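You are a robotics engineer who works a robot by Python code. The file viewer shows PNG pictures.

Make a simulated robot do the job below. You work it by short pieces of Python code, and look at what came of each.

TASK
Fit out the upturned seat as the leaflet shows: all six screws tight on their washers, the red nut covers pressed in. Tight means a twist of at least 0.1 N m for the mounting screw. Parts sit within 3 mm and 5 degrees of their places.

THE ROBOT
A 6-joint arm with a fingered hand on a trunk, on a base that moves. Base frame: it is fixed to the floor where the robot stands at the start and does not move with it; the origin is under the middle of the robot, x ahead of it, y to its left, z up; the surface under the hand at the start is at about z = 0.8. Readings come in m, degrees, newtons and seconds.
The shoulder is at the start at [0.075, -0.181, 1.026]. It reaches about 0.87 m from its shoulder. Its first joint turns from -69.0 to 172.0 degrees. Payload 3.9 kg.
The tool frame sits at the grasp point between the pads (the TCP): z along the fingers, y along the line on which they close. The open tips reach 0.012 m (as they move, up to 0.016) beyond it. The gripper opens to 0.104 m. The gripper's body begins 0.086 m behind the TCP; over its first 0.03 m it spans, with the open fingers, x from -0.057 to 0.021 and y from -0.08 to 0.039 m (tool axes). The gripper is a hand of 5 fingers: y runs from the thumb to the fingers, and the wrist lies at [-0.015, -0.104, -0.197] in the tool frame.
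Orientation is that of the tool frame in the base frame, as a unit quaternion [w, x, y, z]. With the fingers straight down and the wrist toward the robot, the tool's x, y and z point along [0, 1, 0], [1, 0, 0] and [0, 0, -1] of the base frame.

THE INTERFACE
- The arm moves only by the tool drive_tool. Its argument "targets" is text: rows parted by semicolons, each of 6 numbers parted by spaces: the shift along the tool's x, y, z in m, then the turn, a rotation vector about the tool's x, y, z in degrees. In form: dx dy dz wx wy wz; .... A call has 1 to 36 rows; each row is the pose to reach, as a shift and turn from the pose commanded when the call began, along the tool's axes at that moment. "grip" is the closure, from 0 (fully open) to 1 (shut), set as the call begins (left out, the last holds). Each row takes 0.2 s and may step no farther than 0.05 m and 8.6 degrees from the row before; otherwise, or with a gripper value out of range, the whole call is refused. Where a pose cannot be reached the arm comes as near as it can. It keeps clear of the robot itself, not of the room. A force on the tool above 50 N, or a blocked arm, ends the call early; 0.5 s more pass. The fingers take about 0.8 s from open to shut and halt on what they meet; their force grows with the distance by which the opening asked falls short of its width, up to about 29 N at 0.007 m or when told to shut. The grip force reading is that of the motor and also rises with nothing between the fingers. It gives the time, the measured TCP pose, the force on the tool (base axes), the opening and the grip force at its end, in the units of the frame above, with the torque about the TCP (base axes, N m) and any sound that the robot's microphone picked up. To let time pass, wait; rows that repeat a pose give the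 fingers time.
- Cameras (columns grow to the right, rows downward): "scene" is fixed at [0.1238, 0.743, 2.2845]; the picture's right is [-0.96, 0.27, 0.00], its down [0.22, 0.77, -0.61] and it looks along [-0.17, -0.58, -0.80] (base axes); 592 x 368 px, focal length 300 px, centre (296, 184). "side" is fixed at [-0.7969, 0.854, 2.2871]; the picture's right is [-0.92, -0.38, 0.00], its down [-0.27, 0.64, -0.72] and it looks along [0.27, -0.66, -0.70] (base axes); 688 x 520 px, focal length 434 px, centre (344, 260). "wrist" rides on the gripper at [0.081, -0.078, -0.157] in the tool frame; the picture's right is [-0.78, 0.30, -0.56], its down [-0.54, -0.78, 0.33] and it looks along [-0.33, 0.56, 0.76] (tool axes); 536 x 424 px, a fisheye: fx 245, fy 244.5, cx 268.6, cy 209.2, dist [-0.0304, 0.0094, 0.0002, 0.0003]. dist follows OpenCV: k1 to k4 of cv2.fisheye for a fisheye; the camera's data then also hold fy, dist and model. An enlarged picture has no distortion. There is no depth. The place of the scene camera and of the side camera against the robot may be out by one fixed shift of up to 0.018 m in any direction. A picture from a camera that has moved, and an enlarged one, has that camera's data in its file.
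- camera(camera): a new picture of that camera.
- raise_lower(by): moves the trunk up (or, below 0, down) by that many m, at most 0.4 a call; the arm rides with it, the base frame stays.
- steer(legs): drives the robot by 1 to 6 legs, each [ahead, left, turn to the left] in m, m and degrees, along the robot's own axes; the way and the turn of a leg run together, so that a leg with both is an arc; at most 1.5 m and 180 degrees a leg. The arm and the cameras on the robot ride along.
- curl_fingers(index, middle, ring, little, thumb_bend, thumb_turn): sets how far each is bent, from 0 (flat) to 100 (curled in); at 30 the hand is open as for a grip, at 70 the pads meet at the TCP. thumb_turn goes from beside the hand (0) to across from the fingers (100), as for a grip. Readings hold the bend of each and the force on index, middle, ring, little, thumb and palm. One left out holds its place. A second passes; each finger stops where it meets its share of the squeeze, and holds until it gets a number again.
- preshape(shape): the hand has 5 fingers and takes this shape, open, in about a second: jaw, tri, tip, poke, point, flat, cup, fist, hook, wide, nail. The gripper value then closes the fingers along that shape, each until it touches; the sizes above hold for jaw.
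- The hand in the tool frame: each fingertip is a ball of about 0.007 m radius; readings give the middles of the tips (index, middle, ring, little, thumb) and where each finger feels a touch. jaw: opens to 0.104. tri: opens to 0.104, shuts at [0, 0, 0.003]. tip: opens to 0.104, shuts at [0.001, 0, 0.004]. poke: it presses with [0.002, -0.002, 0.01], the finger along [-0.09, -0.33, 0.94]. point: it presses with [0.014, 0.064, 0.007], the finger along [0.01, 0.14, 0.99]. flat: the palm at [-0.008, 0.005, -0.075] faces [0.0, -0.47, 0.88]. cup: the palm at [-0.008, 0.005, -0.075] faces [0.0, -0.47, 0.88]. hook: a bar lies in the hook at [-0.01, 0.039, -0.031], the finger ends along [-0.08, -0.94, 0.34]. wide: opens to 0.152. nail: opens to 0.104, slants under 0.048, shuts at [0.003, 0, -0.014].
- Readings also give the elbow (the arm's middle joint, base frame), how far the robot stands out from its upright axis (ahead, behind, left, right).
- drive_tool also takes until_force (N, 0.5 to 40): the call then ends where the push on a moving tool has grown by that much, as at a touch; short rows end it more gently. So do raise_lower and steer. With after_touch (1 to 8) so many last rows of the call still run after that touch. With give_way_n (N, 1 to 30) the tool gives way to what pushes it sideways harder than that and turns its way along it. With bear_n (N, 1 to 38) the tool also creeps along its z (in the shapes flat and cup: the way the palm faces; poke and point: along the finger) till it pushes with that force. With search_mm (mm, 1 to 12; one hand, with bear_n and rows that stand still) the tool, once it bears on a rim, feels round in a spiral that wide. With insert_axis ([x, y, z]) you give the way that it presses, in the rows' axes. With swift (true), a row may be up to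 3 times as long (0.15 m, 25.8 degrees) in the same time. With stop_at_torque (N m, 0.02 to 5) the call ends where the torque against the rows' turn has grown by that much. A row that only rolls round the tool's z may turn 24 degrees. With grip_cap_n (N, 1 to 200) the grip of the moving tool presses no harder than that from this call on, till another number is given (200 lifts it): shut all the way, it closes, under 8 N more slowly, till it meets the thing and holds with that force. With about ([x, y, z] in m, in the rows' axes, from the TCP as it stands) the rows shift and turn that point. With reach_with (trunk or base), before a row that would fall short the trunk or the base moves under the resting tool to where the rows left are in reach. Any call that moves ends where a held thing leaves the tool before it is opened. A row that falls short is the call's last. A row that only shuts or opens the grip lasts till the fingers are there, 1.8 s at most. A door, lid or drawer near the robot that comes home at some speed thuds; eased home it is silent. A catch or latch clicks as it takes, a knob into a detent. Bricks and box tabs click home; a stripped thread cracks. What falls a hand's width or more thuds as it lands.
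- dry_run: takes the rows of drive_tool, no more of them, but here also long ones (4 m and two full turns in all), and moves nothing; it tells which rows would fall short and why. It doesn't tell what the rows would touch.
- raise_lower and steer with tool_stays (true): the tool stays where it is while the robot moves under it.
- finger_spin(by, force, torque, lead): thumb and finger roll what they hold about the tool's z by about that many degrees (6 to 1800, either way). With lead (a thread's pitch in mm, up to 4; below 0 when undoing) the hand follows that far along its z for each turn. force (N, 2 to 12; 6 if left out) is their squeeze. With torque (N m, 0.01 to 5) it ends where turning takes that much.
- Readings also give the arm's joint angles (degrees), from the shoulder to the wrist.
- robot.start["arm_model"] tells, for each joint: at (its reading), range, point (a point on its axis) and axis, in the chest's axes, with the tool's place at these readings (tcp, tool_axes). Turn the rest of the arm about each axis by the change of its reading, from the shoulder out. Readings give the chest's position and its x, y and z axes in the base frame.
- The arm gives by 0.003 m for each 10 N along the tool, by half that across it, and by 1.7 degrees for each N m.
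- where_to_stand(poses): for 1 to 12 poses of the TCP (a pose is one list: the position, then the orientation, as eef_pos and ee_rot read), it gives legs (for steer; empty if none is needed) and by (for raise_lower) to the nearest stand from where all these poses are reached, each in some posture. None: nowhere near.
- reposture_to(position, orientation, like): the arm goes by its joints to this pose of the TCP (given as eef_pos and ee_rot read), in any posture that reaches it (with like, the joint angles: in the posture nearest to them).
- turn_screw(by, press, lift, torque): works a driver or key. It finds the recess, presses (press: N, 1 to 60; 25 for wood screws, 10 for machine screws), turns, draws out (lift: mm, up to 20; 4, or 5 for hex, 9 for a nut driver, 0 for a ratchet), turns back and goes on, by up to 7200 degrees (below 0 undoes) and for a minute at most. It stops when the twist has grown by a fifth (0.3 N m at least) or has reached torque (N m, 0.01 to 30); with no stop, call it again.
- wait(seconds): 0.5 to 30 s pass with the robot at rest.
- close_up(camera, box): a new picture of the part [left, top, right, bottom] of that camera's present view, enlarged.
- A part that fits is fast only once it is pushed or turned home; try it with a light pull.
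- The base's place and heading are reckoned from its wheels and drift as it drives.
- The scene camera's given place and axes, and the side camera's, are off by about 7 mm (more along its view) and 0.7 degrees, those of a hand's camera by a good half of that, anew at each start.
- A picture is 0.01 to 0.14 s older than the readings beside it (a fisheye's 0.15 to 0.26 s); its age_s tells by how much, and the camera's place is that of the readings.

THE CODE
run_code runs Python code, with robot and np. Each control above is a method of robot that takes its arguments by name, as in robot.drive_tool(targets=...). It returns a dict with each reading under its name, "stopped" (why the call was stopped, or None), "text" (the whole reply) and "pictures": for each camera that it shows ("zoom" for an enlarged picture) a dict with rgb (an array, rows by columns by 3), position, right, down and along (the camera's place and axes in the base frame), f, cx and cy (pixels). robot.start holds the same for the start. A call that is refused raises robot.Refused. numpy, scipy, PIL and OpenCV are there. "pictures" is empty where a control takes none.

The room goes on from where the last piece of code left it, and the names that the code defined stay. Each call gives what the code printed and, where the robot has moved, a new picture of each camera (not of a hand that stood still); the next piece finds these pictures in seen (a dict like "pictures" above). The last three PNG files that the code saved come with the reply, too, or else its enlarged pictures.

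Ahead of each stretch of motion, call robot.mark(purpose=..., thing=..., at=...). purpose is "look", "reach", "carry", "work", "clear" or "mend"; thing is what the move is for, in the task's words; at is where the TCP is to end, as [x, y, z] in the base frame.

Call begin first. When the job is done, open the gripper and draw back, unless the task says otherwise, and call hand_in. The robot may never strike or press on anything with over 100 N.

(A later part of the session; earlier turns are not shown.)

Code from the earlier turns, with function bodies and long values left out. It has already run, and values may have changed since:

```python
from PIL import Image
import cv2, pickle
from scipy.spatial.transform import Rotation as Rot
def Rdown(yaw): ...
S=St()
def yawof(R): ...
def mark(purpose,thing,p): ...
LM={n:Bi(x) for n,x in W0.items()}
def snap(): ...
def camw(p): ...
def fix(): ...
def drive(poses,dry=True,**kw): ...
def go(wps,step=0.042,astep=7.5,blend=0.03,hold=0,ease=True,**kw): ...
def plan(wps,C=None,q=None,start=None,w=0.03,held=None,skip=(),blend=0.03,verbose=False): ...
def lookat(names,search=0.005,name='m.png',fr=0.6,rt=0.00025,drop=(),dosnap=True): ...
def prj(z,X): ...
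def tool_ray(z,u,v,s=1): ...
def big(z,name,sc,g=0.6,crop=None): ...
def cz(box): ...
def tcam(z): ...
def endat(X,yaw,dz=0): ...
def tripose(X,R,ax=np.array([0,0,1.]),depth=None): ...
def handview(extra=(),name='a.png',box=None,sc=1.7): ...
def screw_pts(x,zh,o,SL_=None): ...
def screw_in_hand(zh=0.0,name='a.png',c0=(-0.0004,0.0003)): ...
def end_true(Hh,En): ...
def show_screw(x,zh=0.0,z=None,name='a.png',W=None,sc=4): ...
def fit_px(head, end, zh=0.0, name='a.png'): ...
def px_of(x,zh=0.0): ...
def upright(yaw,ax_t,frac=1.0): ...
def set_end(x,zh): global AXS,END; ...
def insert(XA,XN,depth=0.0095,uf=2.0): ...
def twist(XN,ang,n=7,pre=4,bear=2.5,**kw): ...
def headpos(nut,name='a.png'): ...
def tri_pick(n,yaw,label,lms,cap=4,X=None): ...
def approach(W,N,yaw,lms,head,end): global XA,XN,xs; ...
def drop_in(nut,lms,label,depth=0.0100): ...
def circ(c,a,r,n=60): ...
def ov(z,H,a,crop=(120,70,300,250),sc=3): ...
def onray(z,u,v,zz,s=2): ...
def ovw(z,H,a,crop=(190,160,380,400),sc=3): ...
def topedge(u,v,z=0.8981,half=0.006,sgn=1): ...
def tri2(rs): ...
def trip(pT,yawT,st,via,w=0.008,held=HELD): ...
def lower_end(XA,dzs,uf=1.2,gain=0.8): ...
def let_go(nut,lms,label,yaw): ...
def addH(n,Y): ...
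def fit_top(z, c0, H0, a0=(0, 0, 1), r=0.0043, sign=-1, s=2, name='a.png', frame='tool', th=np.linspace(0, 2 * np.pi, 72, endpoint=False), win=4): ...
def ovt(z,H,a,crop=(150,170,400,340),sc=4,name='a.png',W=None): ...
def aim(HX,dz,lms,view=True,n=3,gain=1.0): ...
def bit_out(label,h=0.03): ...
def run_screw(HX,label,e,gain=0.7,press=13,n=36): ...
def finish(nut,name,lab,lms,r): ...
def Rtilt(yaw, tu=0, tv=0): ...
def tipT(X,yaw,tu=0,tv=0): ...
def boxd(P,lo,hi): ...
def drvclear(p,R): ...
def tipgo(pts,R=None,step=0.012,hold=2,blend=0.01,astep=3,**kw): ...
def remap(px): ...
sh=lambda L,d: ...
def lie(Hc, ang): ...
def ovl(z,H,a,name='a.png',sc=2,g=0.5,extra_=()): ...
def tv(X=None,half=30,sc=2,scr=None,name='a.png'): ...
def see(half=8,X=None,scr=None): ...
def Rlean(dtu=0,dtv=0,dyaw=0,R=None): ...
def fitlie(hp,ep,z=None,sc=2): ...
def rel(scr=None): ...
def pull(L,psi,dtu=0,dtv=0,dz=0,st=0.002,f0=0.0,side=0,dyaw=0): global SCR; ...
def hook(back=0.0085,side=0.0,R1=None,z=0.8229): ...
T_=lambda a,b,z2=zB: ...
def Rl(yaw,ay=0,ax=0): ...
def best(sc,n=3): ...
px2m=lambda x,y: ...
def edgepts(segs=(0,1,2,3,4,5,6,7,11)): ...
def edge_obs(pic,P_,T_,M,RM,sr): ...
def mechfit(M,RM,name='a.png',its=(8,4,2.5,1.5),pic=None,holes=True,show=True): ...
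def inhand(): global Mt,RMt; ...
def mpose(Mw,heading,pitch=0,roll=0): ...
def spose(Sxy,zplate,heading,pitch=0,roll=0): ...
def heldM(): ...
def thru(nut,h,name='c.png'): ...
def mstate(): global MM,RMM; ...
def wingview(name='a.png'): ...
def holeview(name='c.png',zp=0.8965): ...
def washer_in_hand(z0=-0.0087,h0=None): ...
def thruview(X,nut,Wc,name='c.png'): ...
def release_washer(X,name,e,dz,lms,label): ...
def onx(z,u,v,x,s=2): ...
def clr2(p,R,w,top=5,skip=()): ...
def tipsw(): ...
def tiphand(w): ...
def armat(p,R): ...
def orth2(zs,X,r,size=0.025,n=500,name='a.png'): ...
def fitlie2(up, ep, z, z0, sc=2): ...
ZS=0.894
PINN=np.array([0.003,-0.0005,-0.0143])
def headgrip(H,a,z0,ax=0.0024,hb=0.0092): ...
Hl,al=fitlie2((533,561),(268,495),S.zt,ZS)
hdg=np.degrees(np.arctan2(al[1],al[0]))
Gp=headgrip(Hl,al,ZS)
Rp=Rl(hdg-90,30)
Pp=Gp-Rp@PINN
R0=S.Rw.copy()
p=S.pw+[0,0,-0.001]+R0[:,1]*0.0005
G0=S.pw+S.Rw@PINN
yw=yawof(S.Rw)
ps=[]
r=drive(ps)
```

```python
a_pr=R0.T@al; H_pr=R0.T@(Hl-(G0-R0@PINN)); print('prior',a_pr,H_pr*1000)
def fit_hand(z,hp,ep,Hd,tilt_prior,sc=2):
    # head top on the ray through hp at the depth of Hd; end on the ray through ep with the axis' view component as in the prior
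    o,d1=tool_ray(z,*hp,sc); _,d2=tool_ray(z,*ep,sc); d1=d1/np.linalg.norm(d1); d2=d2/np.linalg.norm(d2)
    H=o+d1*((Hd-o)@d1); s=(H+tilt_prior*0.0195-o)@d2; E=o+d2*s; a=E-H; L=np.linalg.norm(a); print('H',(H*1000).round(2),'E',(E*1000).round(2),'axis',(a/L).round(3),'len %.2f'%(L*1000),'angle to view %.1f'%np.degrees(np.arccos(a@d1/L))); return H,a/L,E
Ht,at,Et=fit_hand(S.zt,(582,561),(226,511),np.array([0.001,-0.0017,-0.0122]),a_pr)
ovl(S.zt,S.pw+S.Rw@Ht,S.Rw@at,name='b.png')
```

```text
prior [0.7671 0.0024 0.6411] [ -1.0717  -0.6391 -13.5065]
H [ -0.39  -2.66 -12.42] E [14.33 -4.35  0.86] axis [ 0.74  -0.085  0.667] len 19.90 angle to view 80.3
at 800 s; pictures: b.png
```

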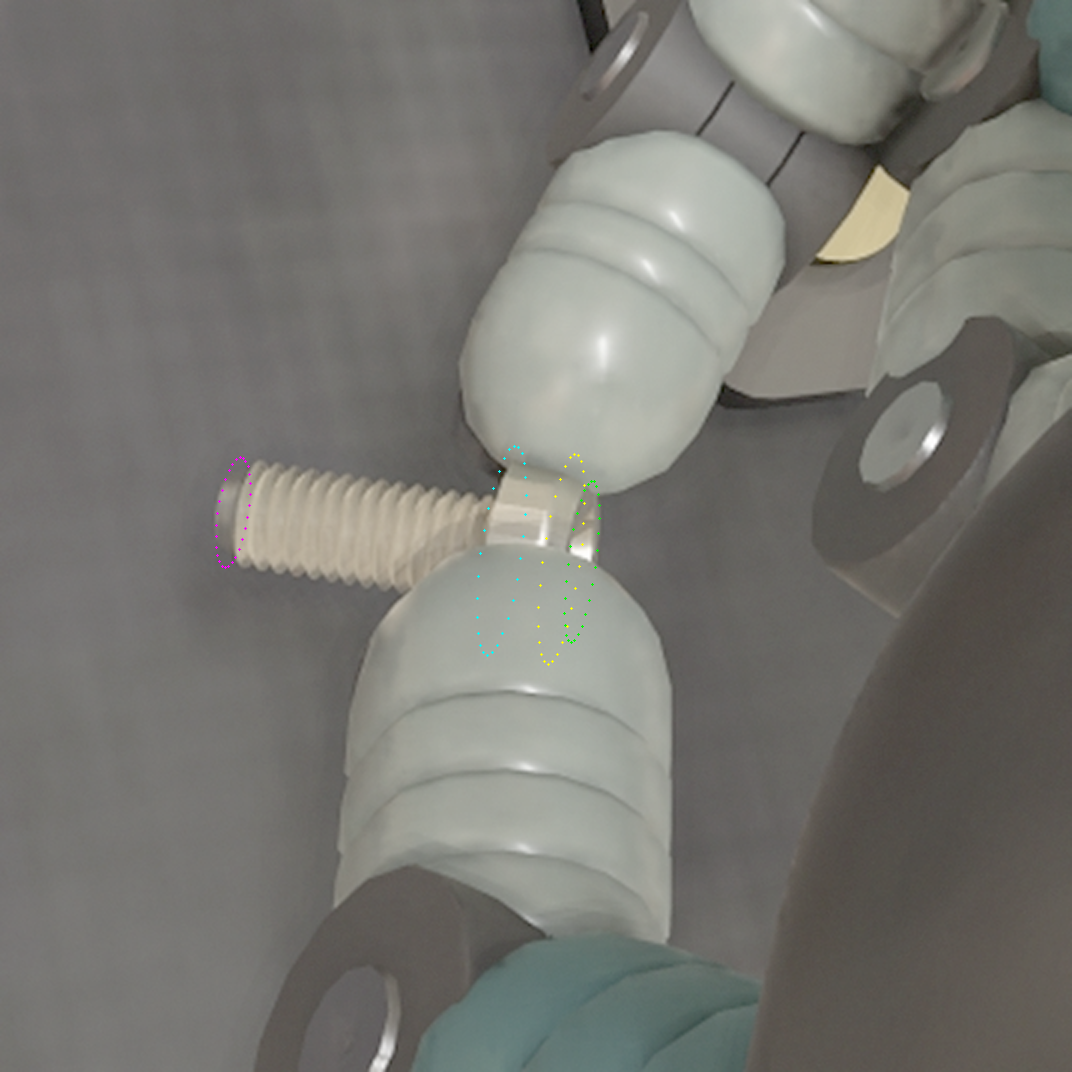

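```python
nup=np.array([0.5,0,-0.866])
def onpl(z,px,h): o,d=tool_ray(z,*px,2); return o+d*(h-nup@o)/(nup@d)
H0=onpl(S.zt,(590,548),0.0108); E0=onpl(S.zt,(232,494),0.0079); print(H0*1000,E0*1000,np.linalg.norm(E0-H0))
Ht=onpl(S.zt,(582,561),0.0096); Et=onpl(S.zt,(228,511),0.0066); at=(Et-Ht)/np.linalg.norm(Et-Ht); print(Ht*1000,Et*1000,np.linalg.norm(Et-Ht),at)
def upr(yaw,a,frac=1.0):
    v=np.cross(a,[0,0,1.]); th=np.arcsin(np.linalg.norm(v)); return Rdown(yaw)@Rot.from_rotvec(v/np.linalg.norm(v)*th*frac).as_matrix()
XW=LM['WMR'].copy(); print('washer',XW,'nut',LM['MR_near'])
for yw in(45,54,62):
    R=upr(yw,at); p=np.array([0.686,0.158,0.889])-R@Et; print(yw,(R@at).round(3),clr2(p,R,0.005,top=3),'cam h',(p+R@[0.081,-0.078,-0.157]).round(3))
    print(plan([(S.pw+[0.01,0,0.005],upr(yw,at,0.3)),(p+[0,0,0.022],R),(p,R)],w=0.005))
```

```text
[ -0.4443  -1.9003 -12.7276] [14.9221 -3.9761 -0.5069] 0.019742863453188608
[ -0.8543  -2.1823 -11.5787] [14.3075 -4.3946  0.6394] 0.019597352067423655 [ 0.7737 -0.1129  0.6235]
washer [0.6854 0.1584 0.8979] nut [0.6867 0.1571 0.8932]
45 [ 0. -0. -1.] seat 5.2(tIP), mbox 37.2(mPIP), sock 64.9(iPIP) cam h [0.511 0.21  0.927]
n 10 margin 28 err 0.0001 elbow_z 1.00 maxdq 12 det -22..-18 q [  2.   5.   0.  89. -40. -40.  -7.]
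    seat 0.007(tip@9), mbox 0.040(hand3@9), sock 0.069(hand3@8), lever 0.085(hand3@9)
54 [ 0. -0. -1.] seat 5.2(tIP), mbox 41.1(mPIP), sock 71.1(mPIP) cam h [0.505 0.182 0.927]
n 10 margin 31 err 0.0000 elbow_z 1.00 maxdq 9 det -20..-17 q [ -1.   8.   0.  93. -27. -35. -19.]
    seat 0.007(tip@9), mbox 0.046(hand3@9), sock 0.075(hand3@8), table 0.087(tip@9)
62 [ 0. -0. -1.] seat 5.2(tIP), mbox 44.9(mPIP), sock 74.6(mPIP) cam h [0.504 0.156 0.927]
n 10 margin 33 err 0.0002 elbow_z 1.01 maxdq 8 det -19..-15 q [ -2.  12.   0.  97. -13. -33. -31.]
    seat 0.007(tip@9), mbox 0.051(hand3@9), sock 0.079(hand6@9), table 0.087(tip@9)
at 800 s; pictures: none, as the robot has not moved
```

```python
RT=upr(58,at); pT=XW+[0,0,0.005]-RT@Et
go([(S.pw+[0.02,0.005,0.006],upr(56,at,0.4)),(pT+[0,0,0.008],upr(58,at,0.95)),(pT,RT)],step=0.016,astep=6,blend=0.006,hold=2)
print(S.r['fingertips'])
snap(); fix()
S.zt=cz([222,205,298,281])
def ovs(z,H,a,Wc,name='b.png',g=0.5):
    ex=[]; v=cv2.resize(np.clip(255*(z['rgb']/255.)**g,0,255).astype('uint8'),None,fx=2,fy=2,interpolation=cv2.INTER_CUBIC); Hw=S.pw+S.Rw@H; aw=S.Rw@a; up=np.array([0,0,1.])
    for c,ax,r,col in((Hw,aw,0.0043,(0,255,0)),(Hw+aw*0.0044,aw,0.0056,(0,255,255)),(Hw+aw*0.0195,aw,0.0023,(255,0,0)),(Wc,up,0.009,(255,0,255)),(Wc,up,0.00335,(255,0,255))):
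        for p in circ(c,ax,r,36): q=(prj(z,p)+.5)*2-.5; cv2.circle(v,(int(round(q[0])),int(round(q[1]))),1,col,-1)
    Image.fromarray(v).save(name)
ovs(S.zt,Ht,at,XW)
```

```text
t 802.7 stopped: None | tcp [0.6934 0.1585 0.9175] yaw 61.2 z [ 0.716 -0.314 -0.623] F [0.0, -0.1, 0.2] T [-0.02, 0.02, 0.02] w 0.0042 gf 3.4 ff [2.7, 0.0, 0.0, 0.0, 2.8, 0.0] q [ -2.  10.   0.  99. -19. -37. -27.] 
   > mean force: [0.14, -0.28, -0.24]
   > touch: [[0.0036, 0.0029, -0.01], -, -, -, [0.0023, -0.0076, -0.0104]]
[[0.0039, 0.0081, -0.0125], [-0.0082, -0.0039, -0.0534], [-0.0255, -0.0056, -0.0606], [-0.0363, -0.0067, -0.0673], [0.0036, -0.0134, -0.0156]]
tool [0.6942 0.1568 0.9158] yaw 61.16 z [ 0.7158 -0.3152 -0.6231] vs reading mm [ 0.8 -1.8 -1.7]
at 803 s; pictures: scene, wrist, side, b.png
```

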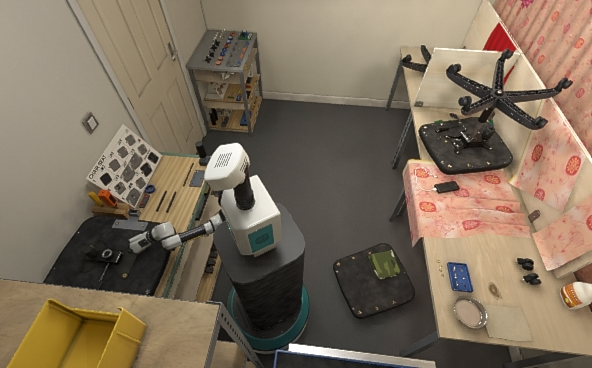

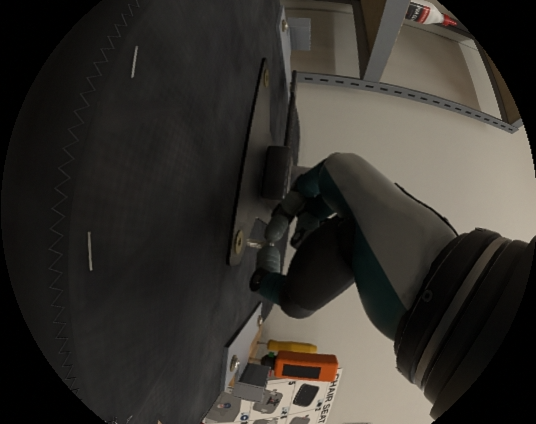

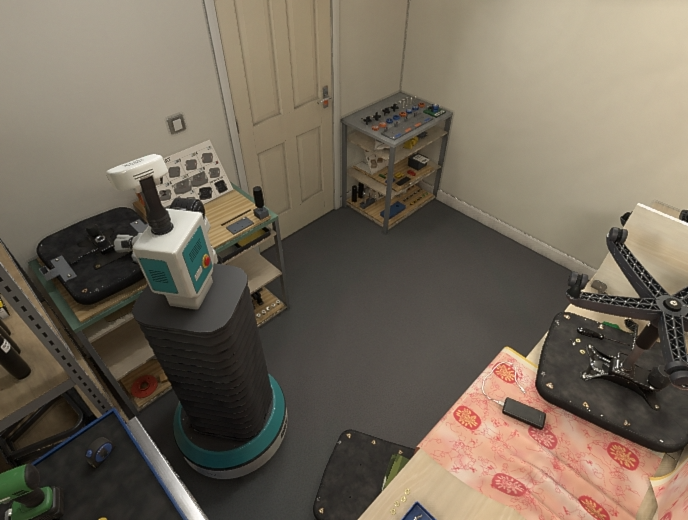

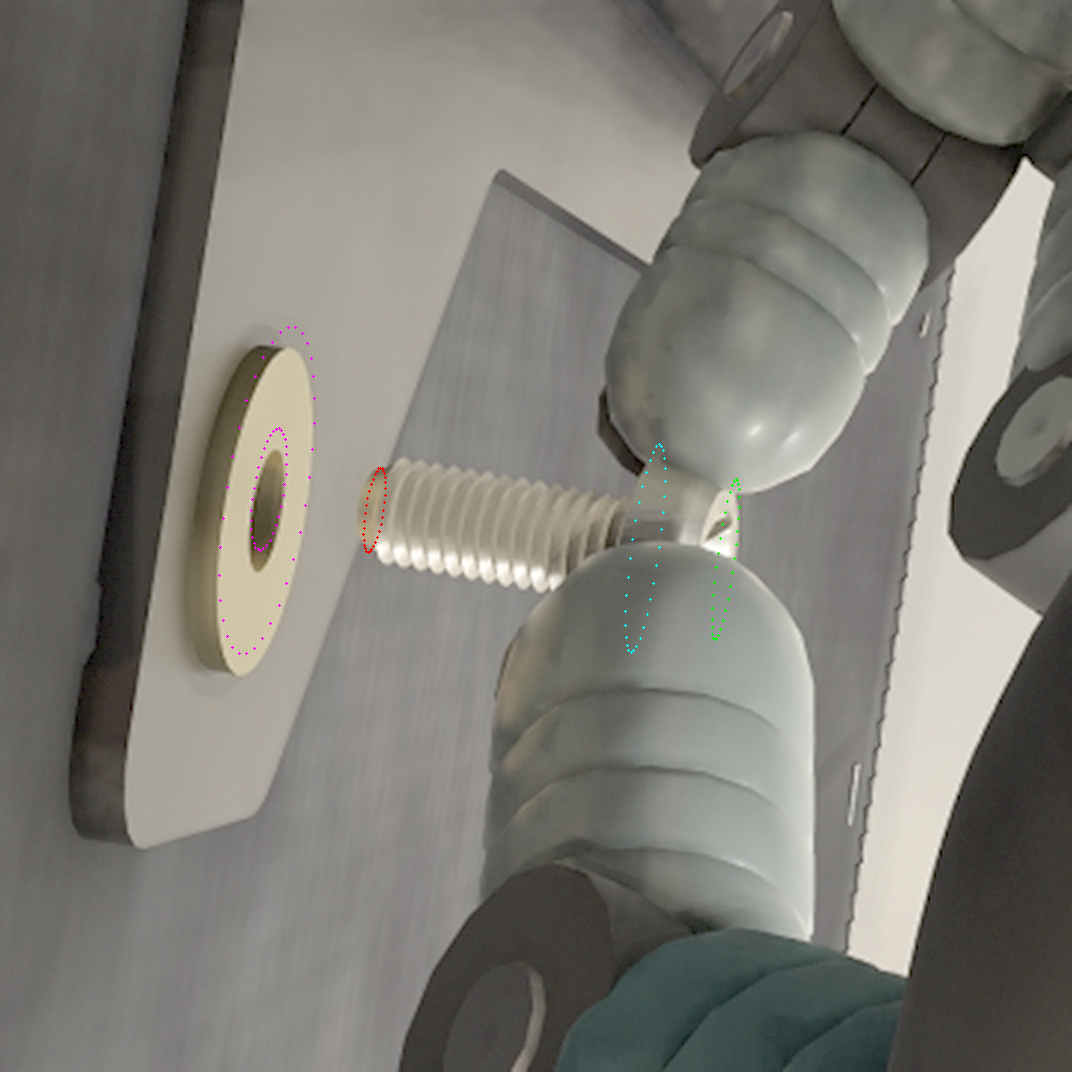

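```python
from scipy.optimize import minimize
from scipy.ndimage import map_coordinates, gaussian_filter
def fit_ring3d(z,C0,rs=((0.009,1),(0.00335,-1)),sig=(2.5,1.0),nrm=np.array([0,0,1.])):
    im=z['rgb'].astype('f4'); ch=im[...,0]-0.6*im[...,2]; o,Rc=camw(z); C=C0.copy()
    def P2(P): c=(P-o)@Rc; return np.c_[z['cx']+z['f']*c[:,0]/c[:,2],z['cy']+z['f']*c[:,1]/c[:,2]]
    for s in sig:
        g=gaussian_filter(ch,s); gy,gx=np.gradient(g)
        def sc(d):
            t=0
            for r,sg in rs:
                q=P2(np.array(circ(C+d*1e-3,nrm,r,240))); tg=np.roll(q,-1,0)-np.roll(q,1,0); n=np.c_[tg[:,1],-tg[:,0]]; n/=np.linalg.norm(n,axis=1)[:,None]; n*=np.sign(((q-q.mean(0))*n).sum(1))[:,None]
                t+=sg*np.mean(map_coordinates(gx,q.T[::-1],order=1)*n[:,0]+map_coordinates(gy,q.T[::-1],order=1)*n[:,1])
            return t
        r=minimize(sc,np.zeros(3),method='Nelder-Mead',options=dict(initial_simplex=np.vstack([np.zeros(3),np.eye(3)*0.5]),xatol=1e-3,fatol=1e-5)); C=C+r.x*1e-3
    return C,r.fun
zw=cz([222,222,262,262]); 
C0=onray(S.zt,267,511,0.8979,2); o=camw(zw)[0]; C0=o+(C0-o)/np.linalg.norm(C0-o)*np.linalg.norm(XW-o)
for rs in(((0.009,1),(0.00335,-1)),((0.009,1),)):
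    Wc,f=fit_ring3d(zw,C0,rs); print(Wc,f,(Wc-XW)*1000)
Wc,f=fit_ring3d(zw,C0)
ovs(zw,Ht,at,Wc); E=S.pw+S.Rw@Et; print('end-washer',(E-Wc)*1000)
```

```text
[0.6858 0.1572 0.8978] -26.995872410975743 [ 0.4828 -1.1771 -0.0716]
[0.6858 0.1572 0.8978] -13.475429234997456 [ 0.4638 -1.1743 -0.0673]
end-washer [-0.5424  0.8875  6.02  ]
at 803 s; pictures: b.png
```

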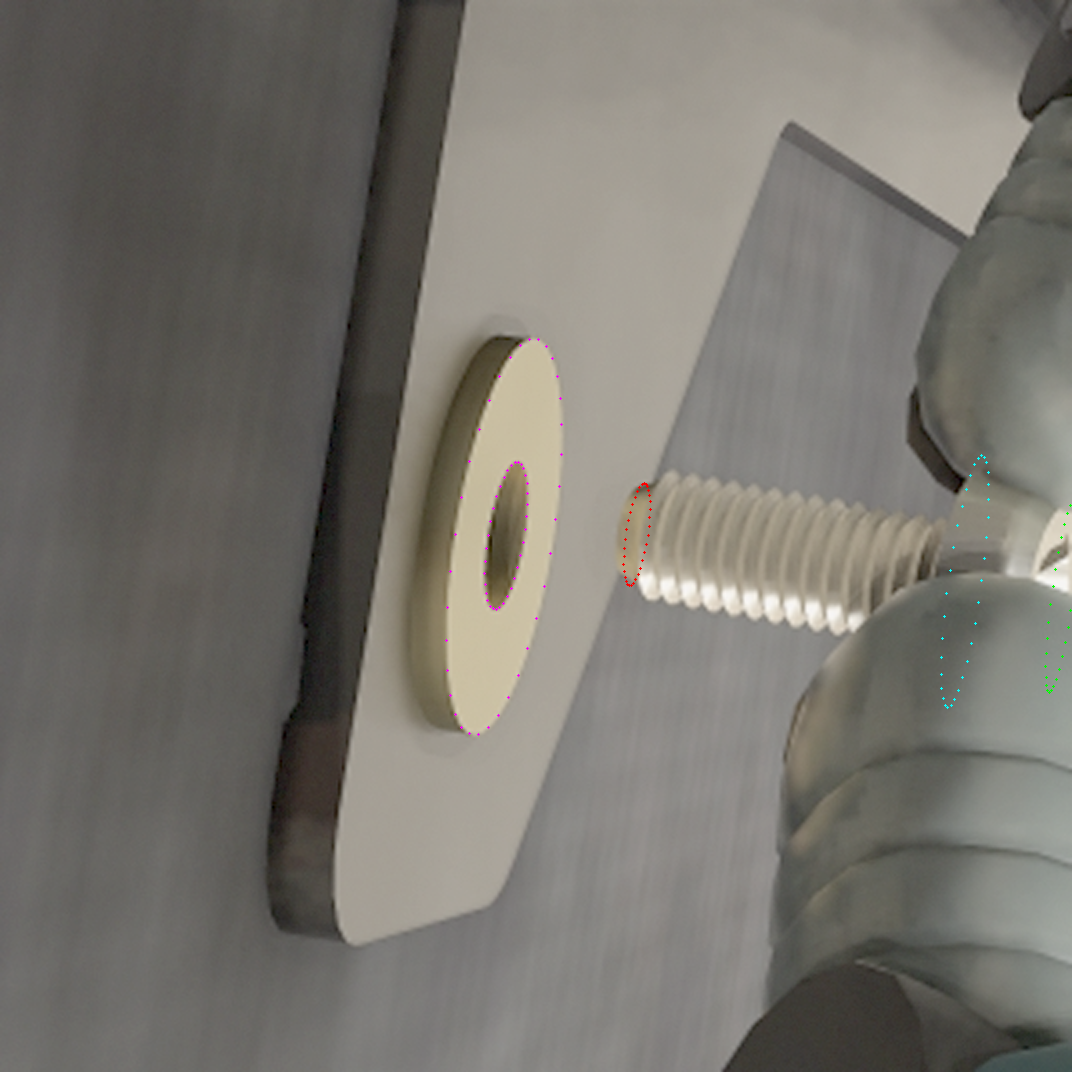

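```python
def relook(Wp,name='b.png'):
    snap(); fix(); zw=cz([226,222,270,266]); S.zw=zw; Wc,f=fit_ring3d(zw,Wp,((0.009,1),),sig=(5,2.5,1.0)); E=S.pw+S.Rw@Et; print('washer',Wc,round(f,1),'end-washer',((E-Wc)*1000).round(2)); ovs(zw,Ht,at,Wc,name); return Wc,E
R0=S.Rw.copy(); p0=S.pw.copy(); d=np.r_[(Wc-E)[:2]+[0.0002,-0.0002],0]
drive([(p0+d*1.0+[0,0,dz],R0) for dz in(-0.0015,-0.0035,-0.0047,-0.0047,-0.0047)],dry=False)
Wc,E=relook(Wc)
```

```text
t 803.8 stopped: None | tcp [0.6952 0.1569 0.9127] yaw 61.2 z [ 0.715 -0.315 -0.624] F [-0.3, 0.3, -0.1] T [0.0, 0.0, 0.02] w 0.0042 gf 2.6 ff [2.8, 0.1, 0.1, 0.1, 2.8, 0.0] q [ -2.  10.   0.  98. -19. -36. -27.] 
   > mean force: [-0.01, -0.23, -0.1]
   > touch: [[0.0029, 0.0037, -0.0097], -, -, -, [0.0021, -0.0071, -0.0098]]
tool [0.695  0.1565 0.9103] yaw 61.09 z [ 0.7144 -0.3148 -0.6249] vs reading mm [-0.2 -0.4 -2.4]
washer [0.6857 0.1585 0.8967] -12.2 end-washer [ 0.34 -0.63  1.75]
at 804 s; pictures: scene, wrist, side, b.png
```

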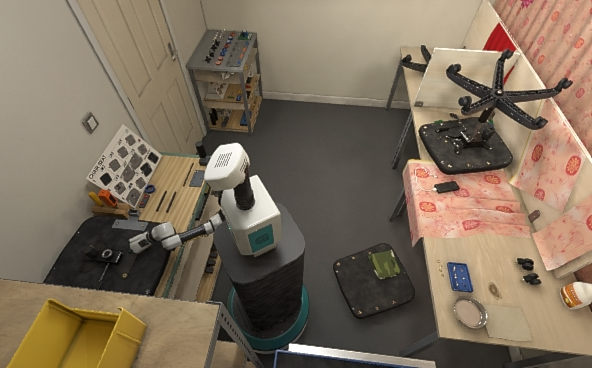

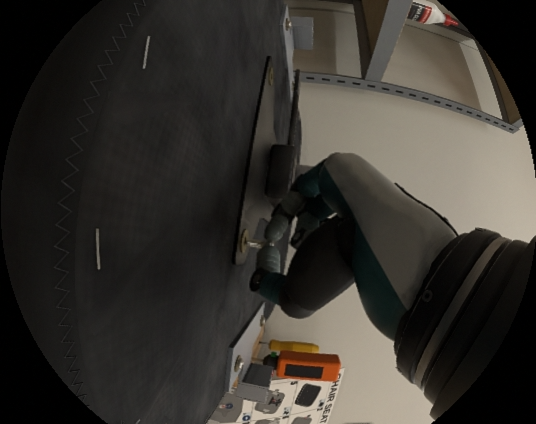

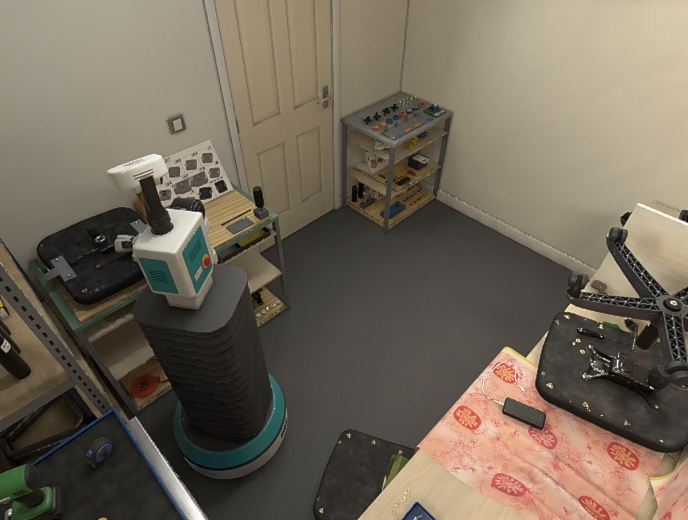

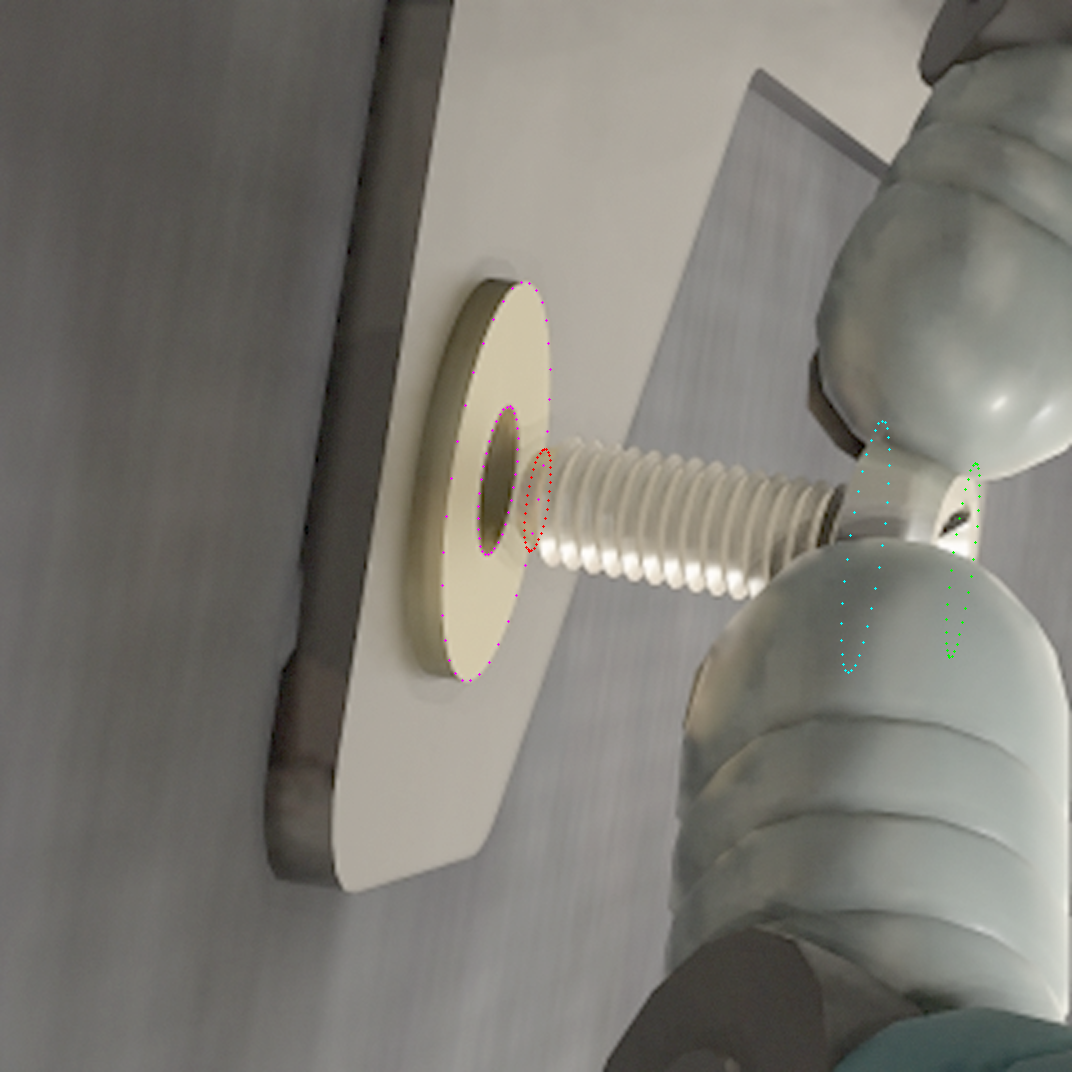

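```python
R0=S.Rw.copy(); p0=S.pw.copy()
drive([(p0+[0,0.0001,dz],R0) for dz in(-0.0012,-0.0024,-0.0036,-0.0045,-0.0045)],dry=False,until_force=1.6)
Wc,E=relook(Wc)
```

```text
t 805.1 stopped: stopped in row 4: the force on the tool changed by as much as was asked; the commanded pose now lies on the row's line, as far along as the tool got | tcp [0.6964 0.1561 0.911 ] yaw 61.2 z [ 0.715 -0.315 -0.624] F [0.6, -0.7, -0.2] T [0.0, 0.01, -0.03] w 0.0042 gf 2.8 ff [3.0, 0.0, 0.0, 0.0, 3.2, 0.1] q [ -2.  10.   0.  98. -20. -36. -26.] 
   > touch: [[0.0019, 0.0027, -0.0099], -, -, -, [0.0006, -0.0068, -0.01]]
   > stopped in row 4: the force on the tool changed by as much as was asked; the commanded pose now lies on the row's line, as far along as the tool got
tool [0.6966 0.155  0.908 ] yaw 61.11 z [ 0.7135 -0.3148 -0.626 ] vs reading mm [ 0.2 -1.1 -3. ]
washer [0.6894 0.1559 0.896 ] -12.0 end-washer [-1.76  0.57  0.12]
at 805 s; pictures: scene, wrist, side, b.png
```

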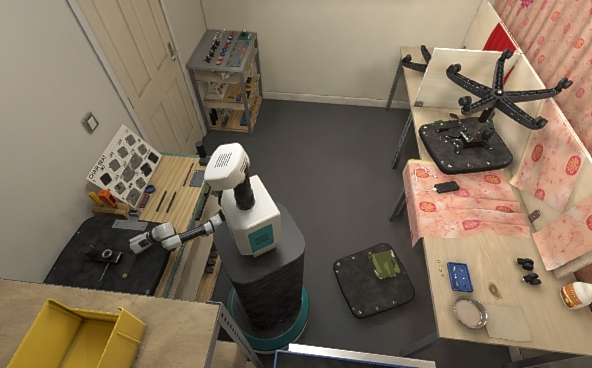

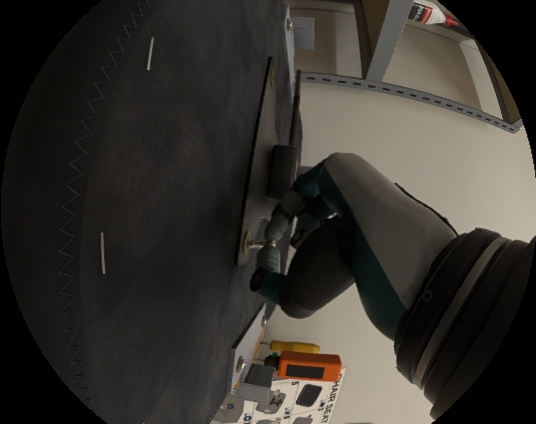

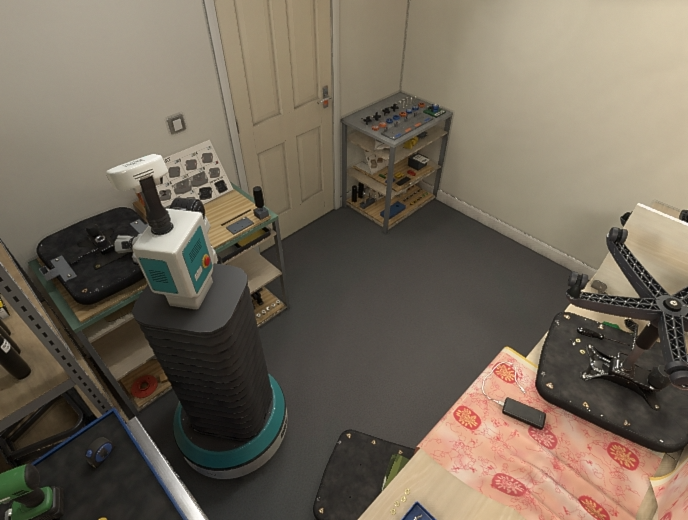

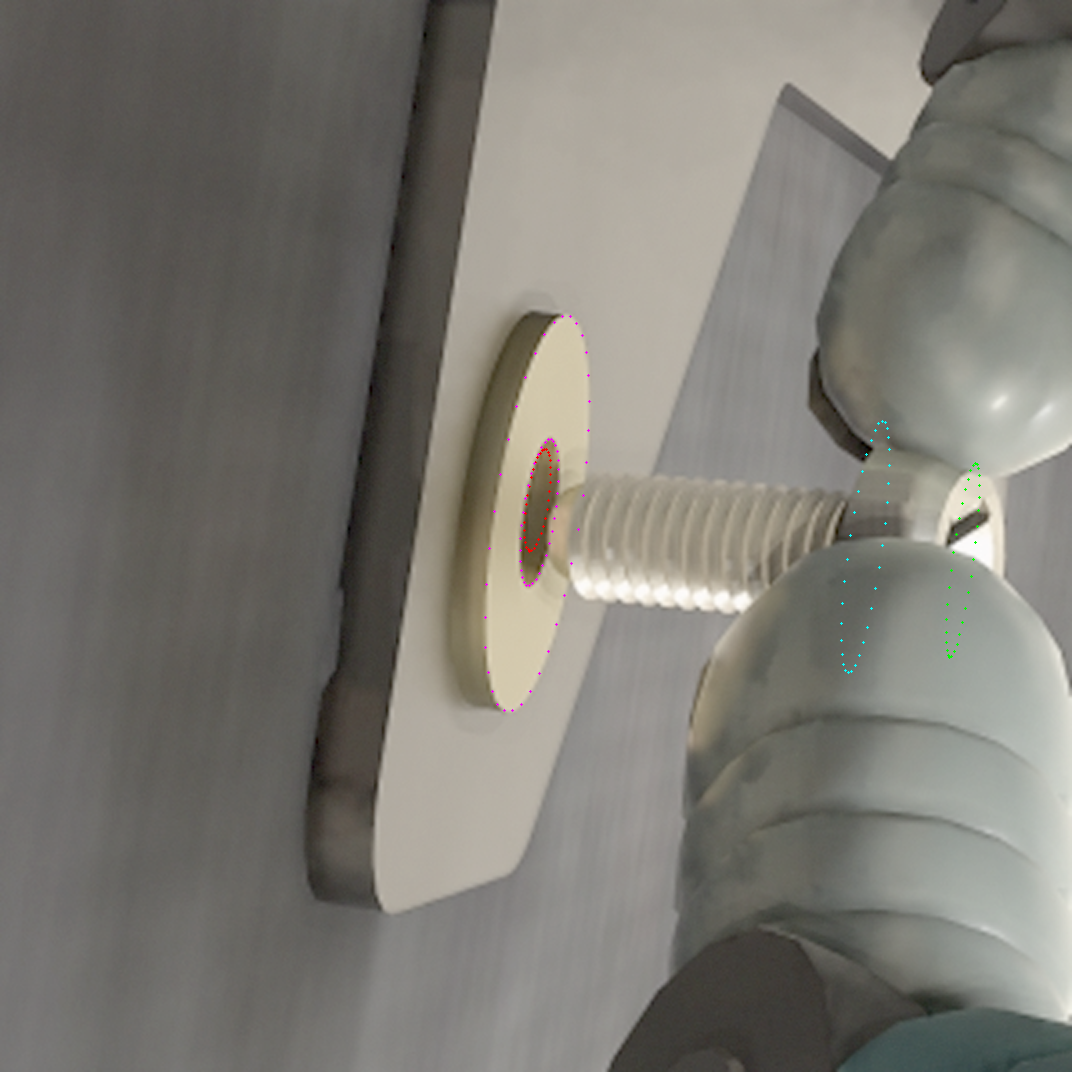

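```python
zw=S.zw; Hm=Ht+at*0.0025
o,d1=tool_ray(zw,975,560,2); d1/=np.linalg.norm(d1)
Ew=onray(zw,561,530,Wc[2]+0.00035,2); E2=S.Rw.T@(Ew-S.pw); print('end-washer',(Ew-Wc)*1000)
H2=o+d1*((Hm-o)@d1-0.0004); a2=(E2-H2); print('len',np.linalg.norm(a2)); a2/=np.linalg.norm(a2); print('H',H2*1000,'E',E2*1000,'axis',a2,'world',S.Rw@a2,'view angle',np.degrees(np.arcsin(a2@d1)))
zs2=cz([240,226,276,262]); ovs(zs2,H2,a2,Wc,g=0.9)
```

```text
end-washer [ 3.6234 -0.7853  0.35  ]
len 0.02068251877719743
H [ -1.2136  -2.1004 -11.9999] E [10.8676 -2.9679  4.7649] axis [ 0.5841 -0.0419  0.8106] world [ 0.2602 -0.0704 -0.963 ] view angle 21.396212463298824
at 805 s; pictures: b.png
```

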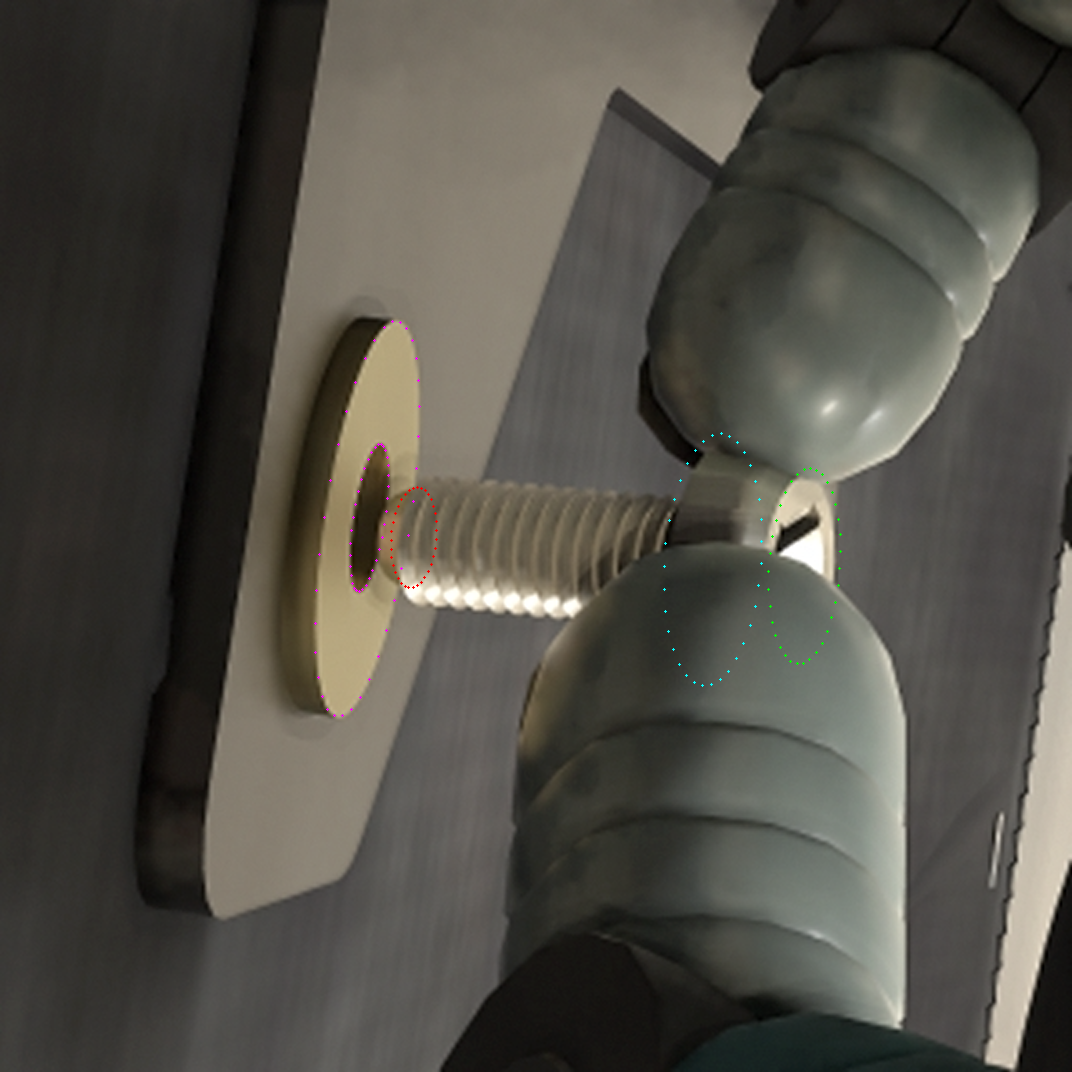

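```python
def threadfit(z,ep,hp,name='a.png',t0=0.0025,t1=0.0098,dist=None,sc=2):
    # rectify the shank on a plane square to the view; ep/hp: pixels of end centre and head-top centre
    o,d2=tool_ray(z,*ep,sc); _,d1=tool_ray(z,*hp,sc); d1/=np.linalg.norm(d1); d2/=np.linalg.norm(d2); dm=(0.68*d2+0.32*d1); dm/=np.linalg.norm(dm)
    D=dist or 0.178; ex=d1/(d1@dm)-d2/(d2@dm); ex/=np.linalg.norm(ex); ey=np.cross(dm,ex); E=o+d2*D/(d2@dm); k=0.00002
    t=np.arange(-0.002,0.022,k); s=np.arange(-0.005,0.005,k); P=E+t[None,:,None]*ex+s[:,None,None]*ey
    oc,Rc=tcam(z); c=(P-oc)@Rc; g=z['rgb'].astype('f4'); im=np.stack([map_coordinates(g[...,j],[z['cy']+z['f']*c[...,1]/c[...,2],z['cx']+z['f']*c[...,0]/c[...,2]],order=3) for j in range(3)],-1)
    Image.fromarray(np.clip(im,0,255).astype('uint8')).save(name)
    G=im.mean(2); m=(t>t0)&(t<t1); w=np.hanning(m.sum()); out=[]
    rows=[i for i in range(len(s)) if abs(s[i])<0.0031][::10]; ps=np.arange(0.00082,0.0011,0.000001); A=[]
    for i in rows: x=G[i-4:i+5,m].mean(0); x=x-np.polyval(np.polyfit(t[m],x,2),t[m]); A.append(np.exp(-2j*np.pi*(t[m]-t[m].mean())[None]/ps[:,None])@(x*w))
    A=np.array(A); j=(abs(A)/abs(A).max(1)[:,None]).sum(0).argmax(); ph=np.unwrap(np.angle(A[:,j]))/(2*np.pi)*ps[j]
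    print('pitch mm %.3f'%(ps[j]*1000)); print(np.c_[s[rows]*1000,-ph*1000,abs(A[:,j])/w.sum()].round(2).T.tolist()); return s[rows],-ph,ps[j]
s_,x_,p_=threadfit(zs2,(395,536),(803,565))
s0,x0,p0_=threadfit(S.zt,(373,510),(727,559),name='b.png')
```

```text
pitch mm 0.890
[[-3.1, -2.9, -2.7, -2.5, -2.3, -2.1, -1.9, -1.7, -1.5, -1.3, -1.1, -0.9, -0.7, -0.5, -0.3, -0.1, 0.1, 0.3, 0.5, 0.7, 0.9, 1.1, 1.3, 1.5, 1.7, 1.9, 2.1, 2.3, 2.5, 2.7, 2.9], [-0.01, -0.01, -0.39, -0.44, -0.21, -0.3, -0.42, -0.49, -0.53, -0.55, -0.62, -0.68, -0.73, -0.78, -0.83, -0.87, -0.87, -0.89, -0.91, -0.89, -0.86, -0.82, -0.82, -0.9, -0.99, -0.98, -0.8, -0.81, -0.87, -0.86, -0.6], [0.24, 0.34, 4.02, 3.25, 1.12, 2.36, 3.67, 4.47, 4.99, 5.94, 6.1, 6.13, 5.72, 5.32, 5.4, 5.28, 5.35, 5.47, 5.71, 5.75, 5.32, 4.54, 3.7, 3.06, 4.04, 5.24, 13.99, 15.86, 9.08, 12.4, 14.73]]
pitch mm 0.941
[[-3.1, -2.9, -2.7, -2.5, -2.3, -2.1, -1.9, -1.7, -1.5, -1.3, -1.1, -0.9, -0.7, -0.5, -0.3, -0.1, 0.1, 0.3, 0.5, 0.7, 0.9, 1.1, 1.3, 1.5, 1.7, 1.9, 2.1, 2.3, 2.5, 2.7, 2.9], [0.4, 0.59, 0.59, 0.51, 0.13, -0.07, -0.18, -0.23, -0.26, -0.26, -0.3, -0.34, -0.38, -0.43, -0.47, -0.49, -0.5, -0.51, -0.51, -0.51, -0.48, -0.51, -0.9, -0.85, -0.78, -0.77, -0.78, -0.77, -0.72, -0.53, -0.51], [0.05, 3.13, 8.72, 3.06, 1.91, 4.4, 5.81, 6.32, 4.78, 4.12, 4.28, 4.24, 4.09, 4.3, 4.6, 4.56, 4.73, 4.74, 4.49, 4.27, 3.14, 0.83, 2.31, 6.03, 16.92, 28.78, 26.95, 20.4, 11.16, 20.93, 16.86]]
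at 805 s; pictures: a.png, b.png
```

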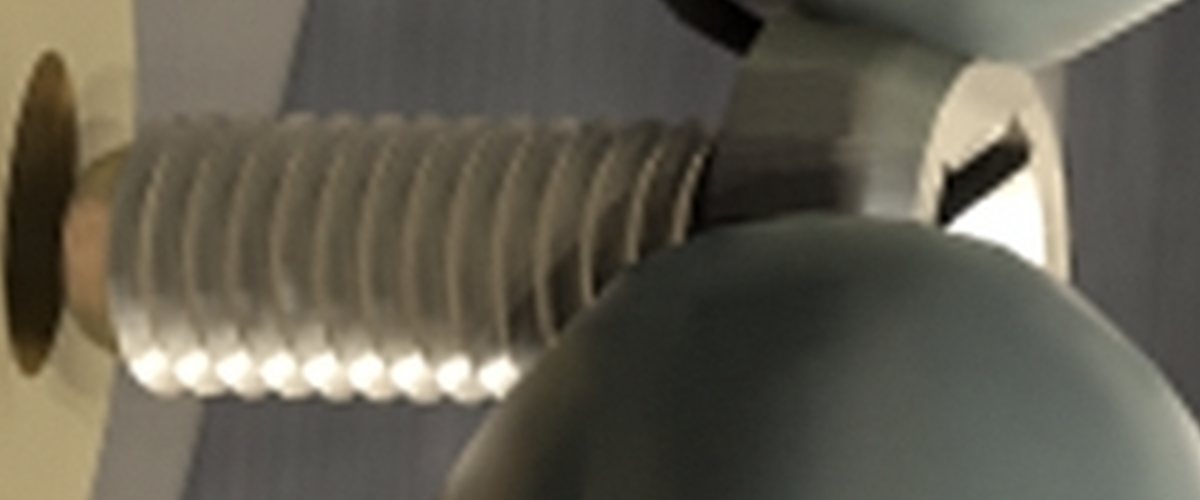

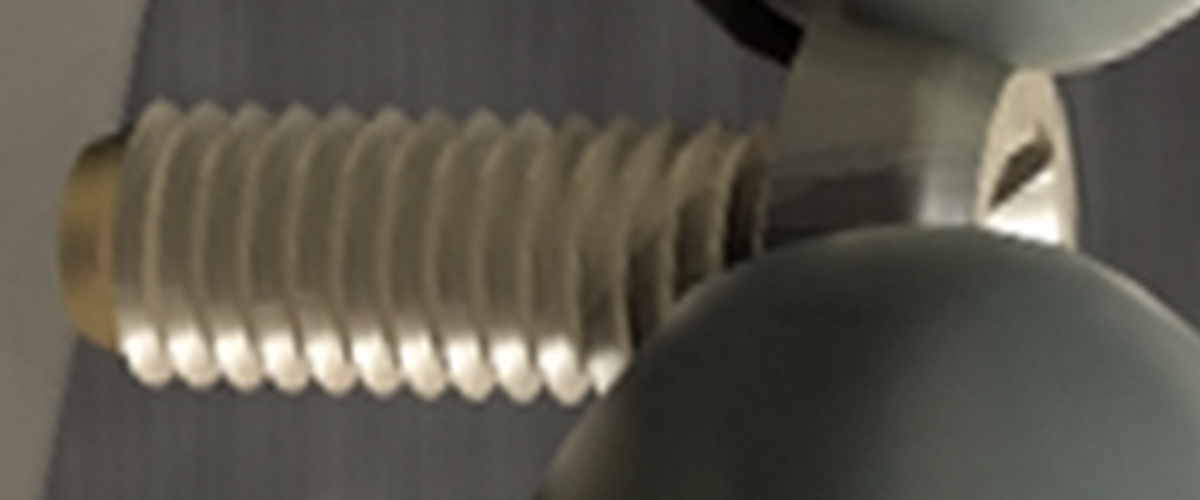

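```python
def fit_alpha(z,ep,hp,Hm,alpha,sc=2):
    o,d2=tool_ray(z,*ep,sc); _,d1=tool_ray(z,*hp,sc); d1/=np.linalg.norm(d1); d2/=np.linalg.norm(d2); dm=(0.68*d2+0.32*d1); dm/=np.linalg.norm(dm)
    ex=d2/(d2@dm)-d1/(d1@dm); ex/=np.linalg.norm(ex); a=ex*np.cos(np.radians(alpha))+dm*np.sin(np.radians(alpha))
    H=o+d1*((Hm-a*0.0025-o)@d1); sol=np.linalg.lstsq(np.c_[a,-d2],o-H,rcond=None)[0]; E=H+a*sol[0]; print('H',(H*1000).round(2),'E',(E*1000).round(2),'len %.2f'%(sol[0]*1000),'axis',a.round(3),'world',(S.Rw@a).round(3)); return H,a,E
fit_alpha(S.zt,(371,510),(725,559),Hm,13.6)
Ht,at,Et=fit_alpha(zs2,(397,536),(803,565),Hm,22)
print('end-washer now',(S.pw+S.Rw@Et-Wc)*1000)
E0=S.pw+S.Rw@Et; R0=S.Rw.copy(); aw=R0@at; v=np.cross(aw,[0,0,-1.]); RT=Rot.from_rotvec(v/np.linalg.norm(v)*np.arcsin(np.linalg.norm(v))).as_matrix()@R0
from scipy.spatial.transform import Slerp
sl=Slerp([0,1],Rot.from_matrix([R0,RT])); ps=[]
for t,l,dz in((0,0,0.002),(0.3,0.3,0.004),(0.7,0.7,0.005),(1,1,0.005),(1,1,0.0035),(1,1,0.002),(1,1,0.002),(1,1,0.002)):
    R=sl(t).as_matrix(); e=E0+(Wc-E0)*l; e[2]=Wc[2]+dz; ps.append((e-R@Et,R))
drive(ps)
Wc,E=relook(Wc)
```

```text
H [ -6.29   0.4  -16.22] E [ 8.72 -1.4  -2.7 ] len 20.28 axis [ 0.74  -0.088  0.667] world [ 0.056 -0.007 -0.998]
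H [ -0.98  -2.28 -12.25] E [11.28 -3.68  3.07] len 19.67 axis [ 0.623 -0.071  0.779] world [ 0.203 -0.071 -0.976]
end-washer now [ 1.862  -0.7175  1.0103]
t 806.8 stopped: None | tcp [0.6967 0.1558 0.9113] yaw 59.9 z [ 0.57  -0.263 -0.778] F [-0.3, -0.2, -0.8] T [0.0, -0.04, -0.03] w 0.0041 gf 3.4 ff [2.6, 0.1, 0.0, 0.1, 2.7, 0.1] q [  2.  14.   0. 102.  -2. -50. -30.] 
   > mean force: [-0.44, 0.0, -0.2]
   > touch: [[0.0021, 0.0019, -0.0095], -, -, -, [0.0, -0.0079, -0.0085]]
tool [0.6955 0.1558 0.9094] yaw 60.01 z [ 0.5706 -0.2606 -0.7788] vs reading mm [-1.1  0.  -1.9]
washer [0.6874 0.1572 0.8968] -18.8 end-washer [ 0.69 -0.53  2.87]
at 807 s; pictures: scene, wrist, side, b.png
```

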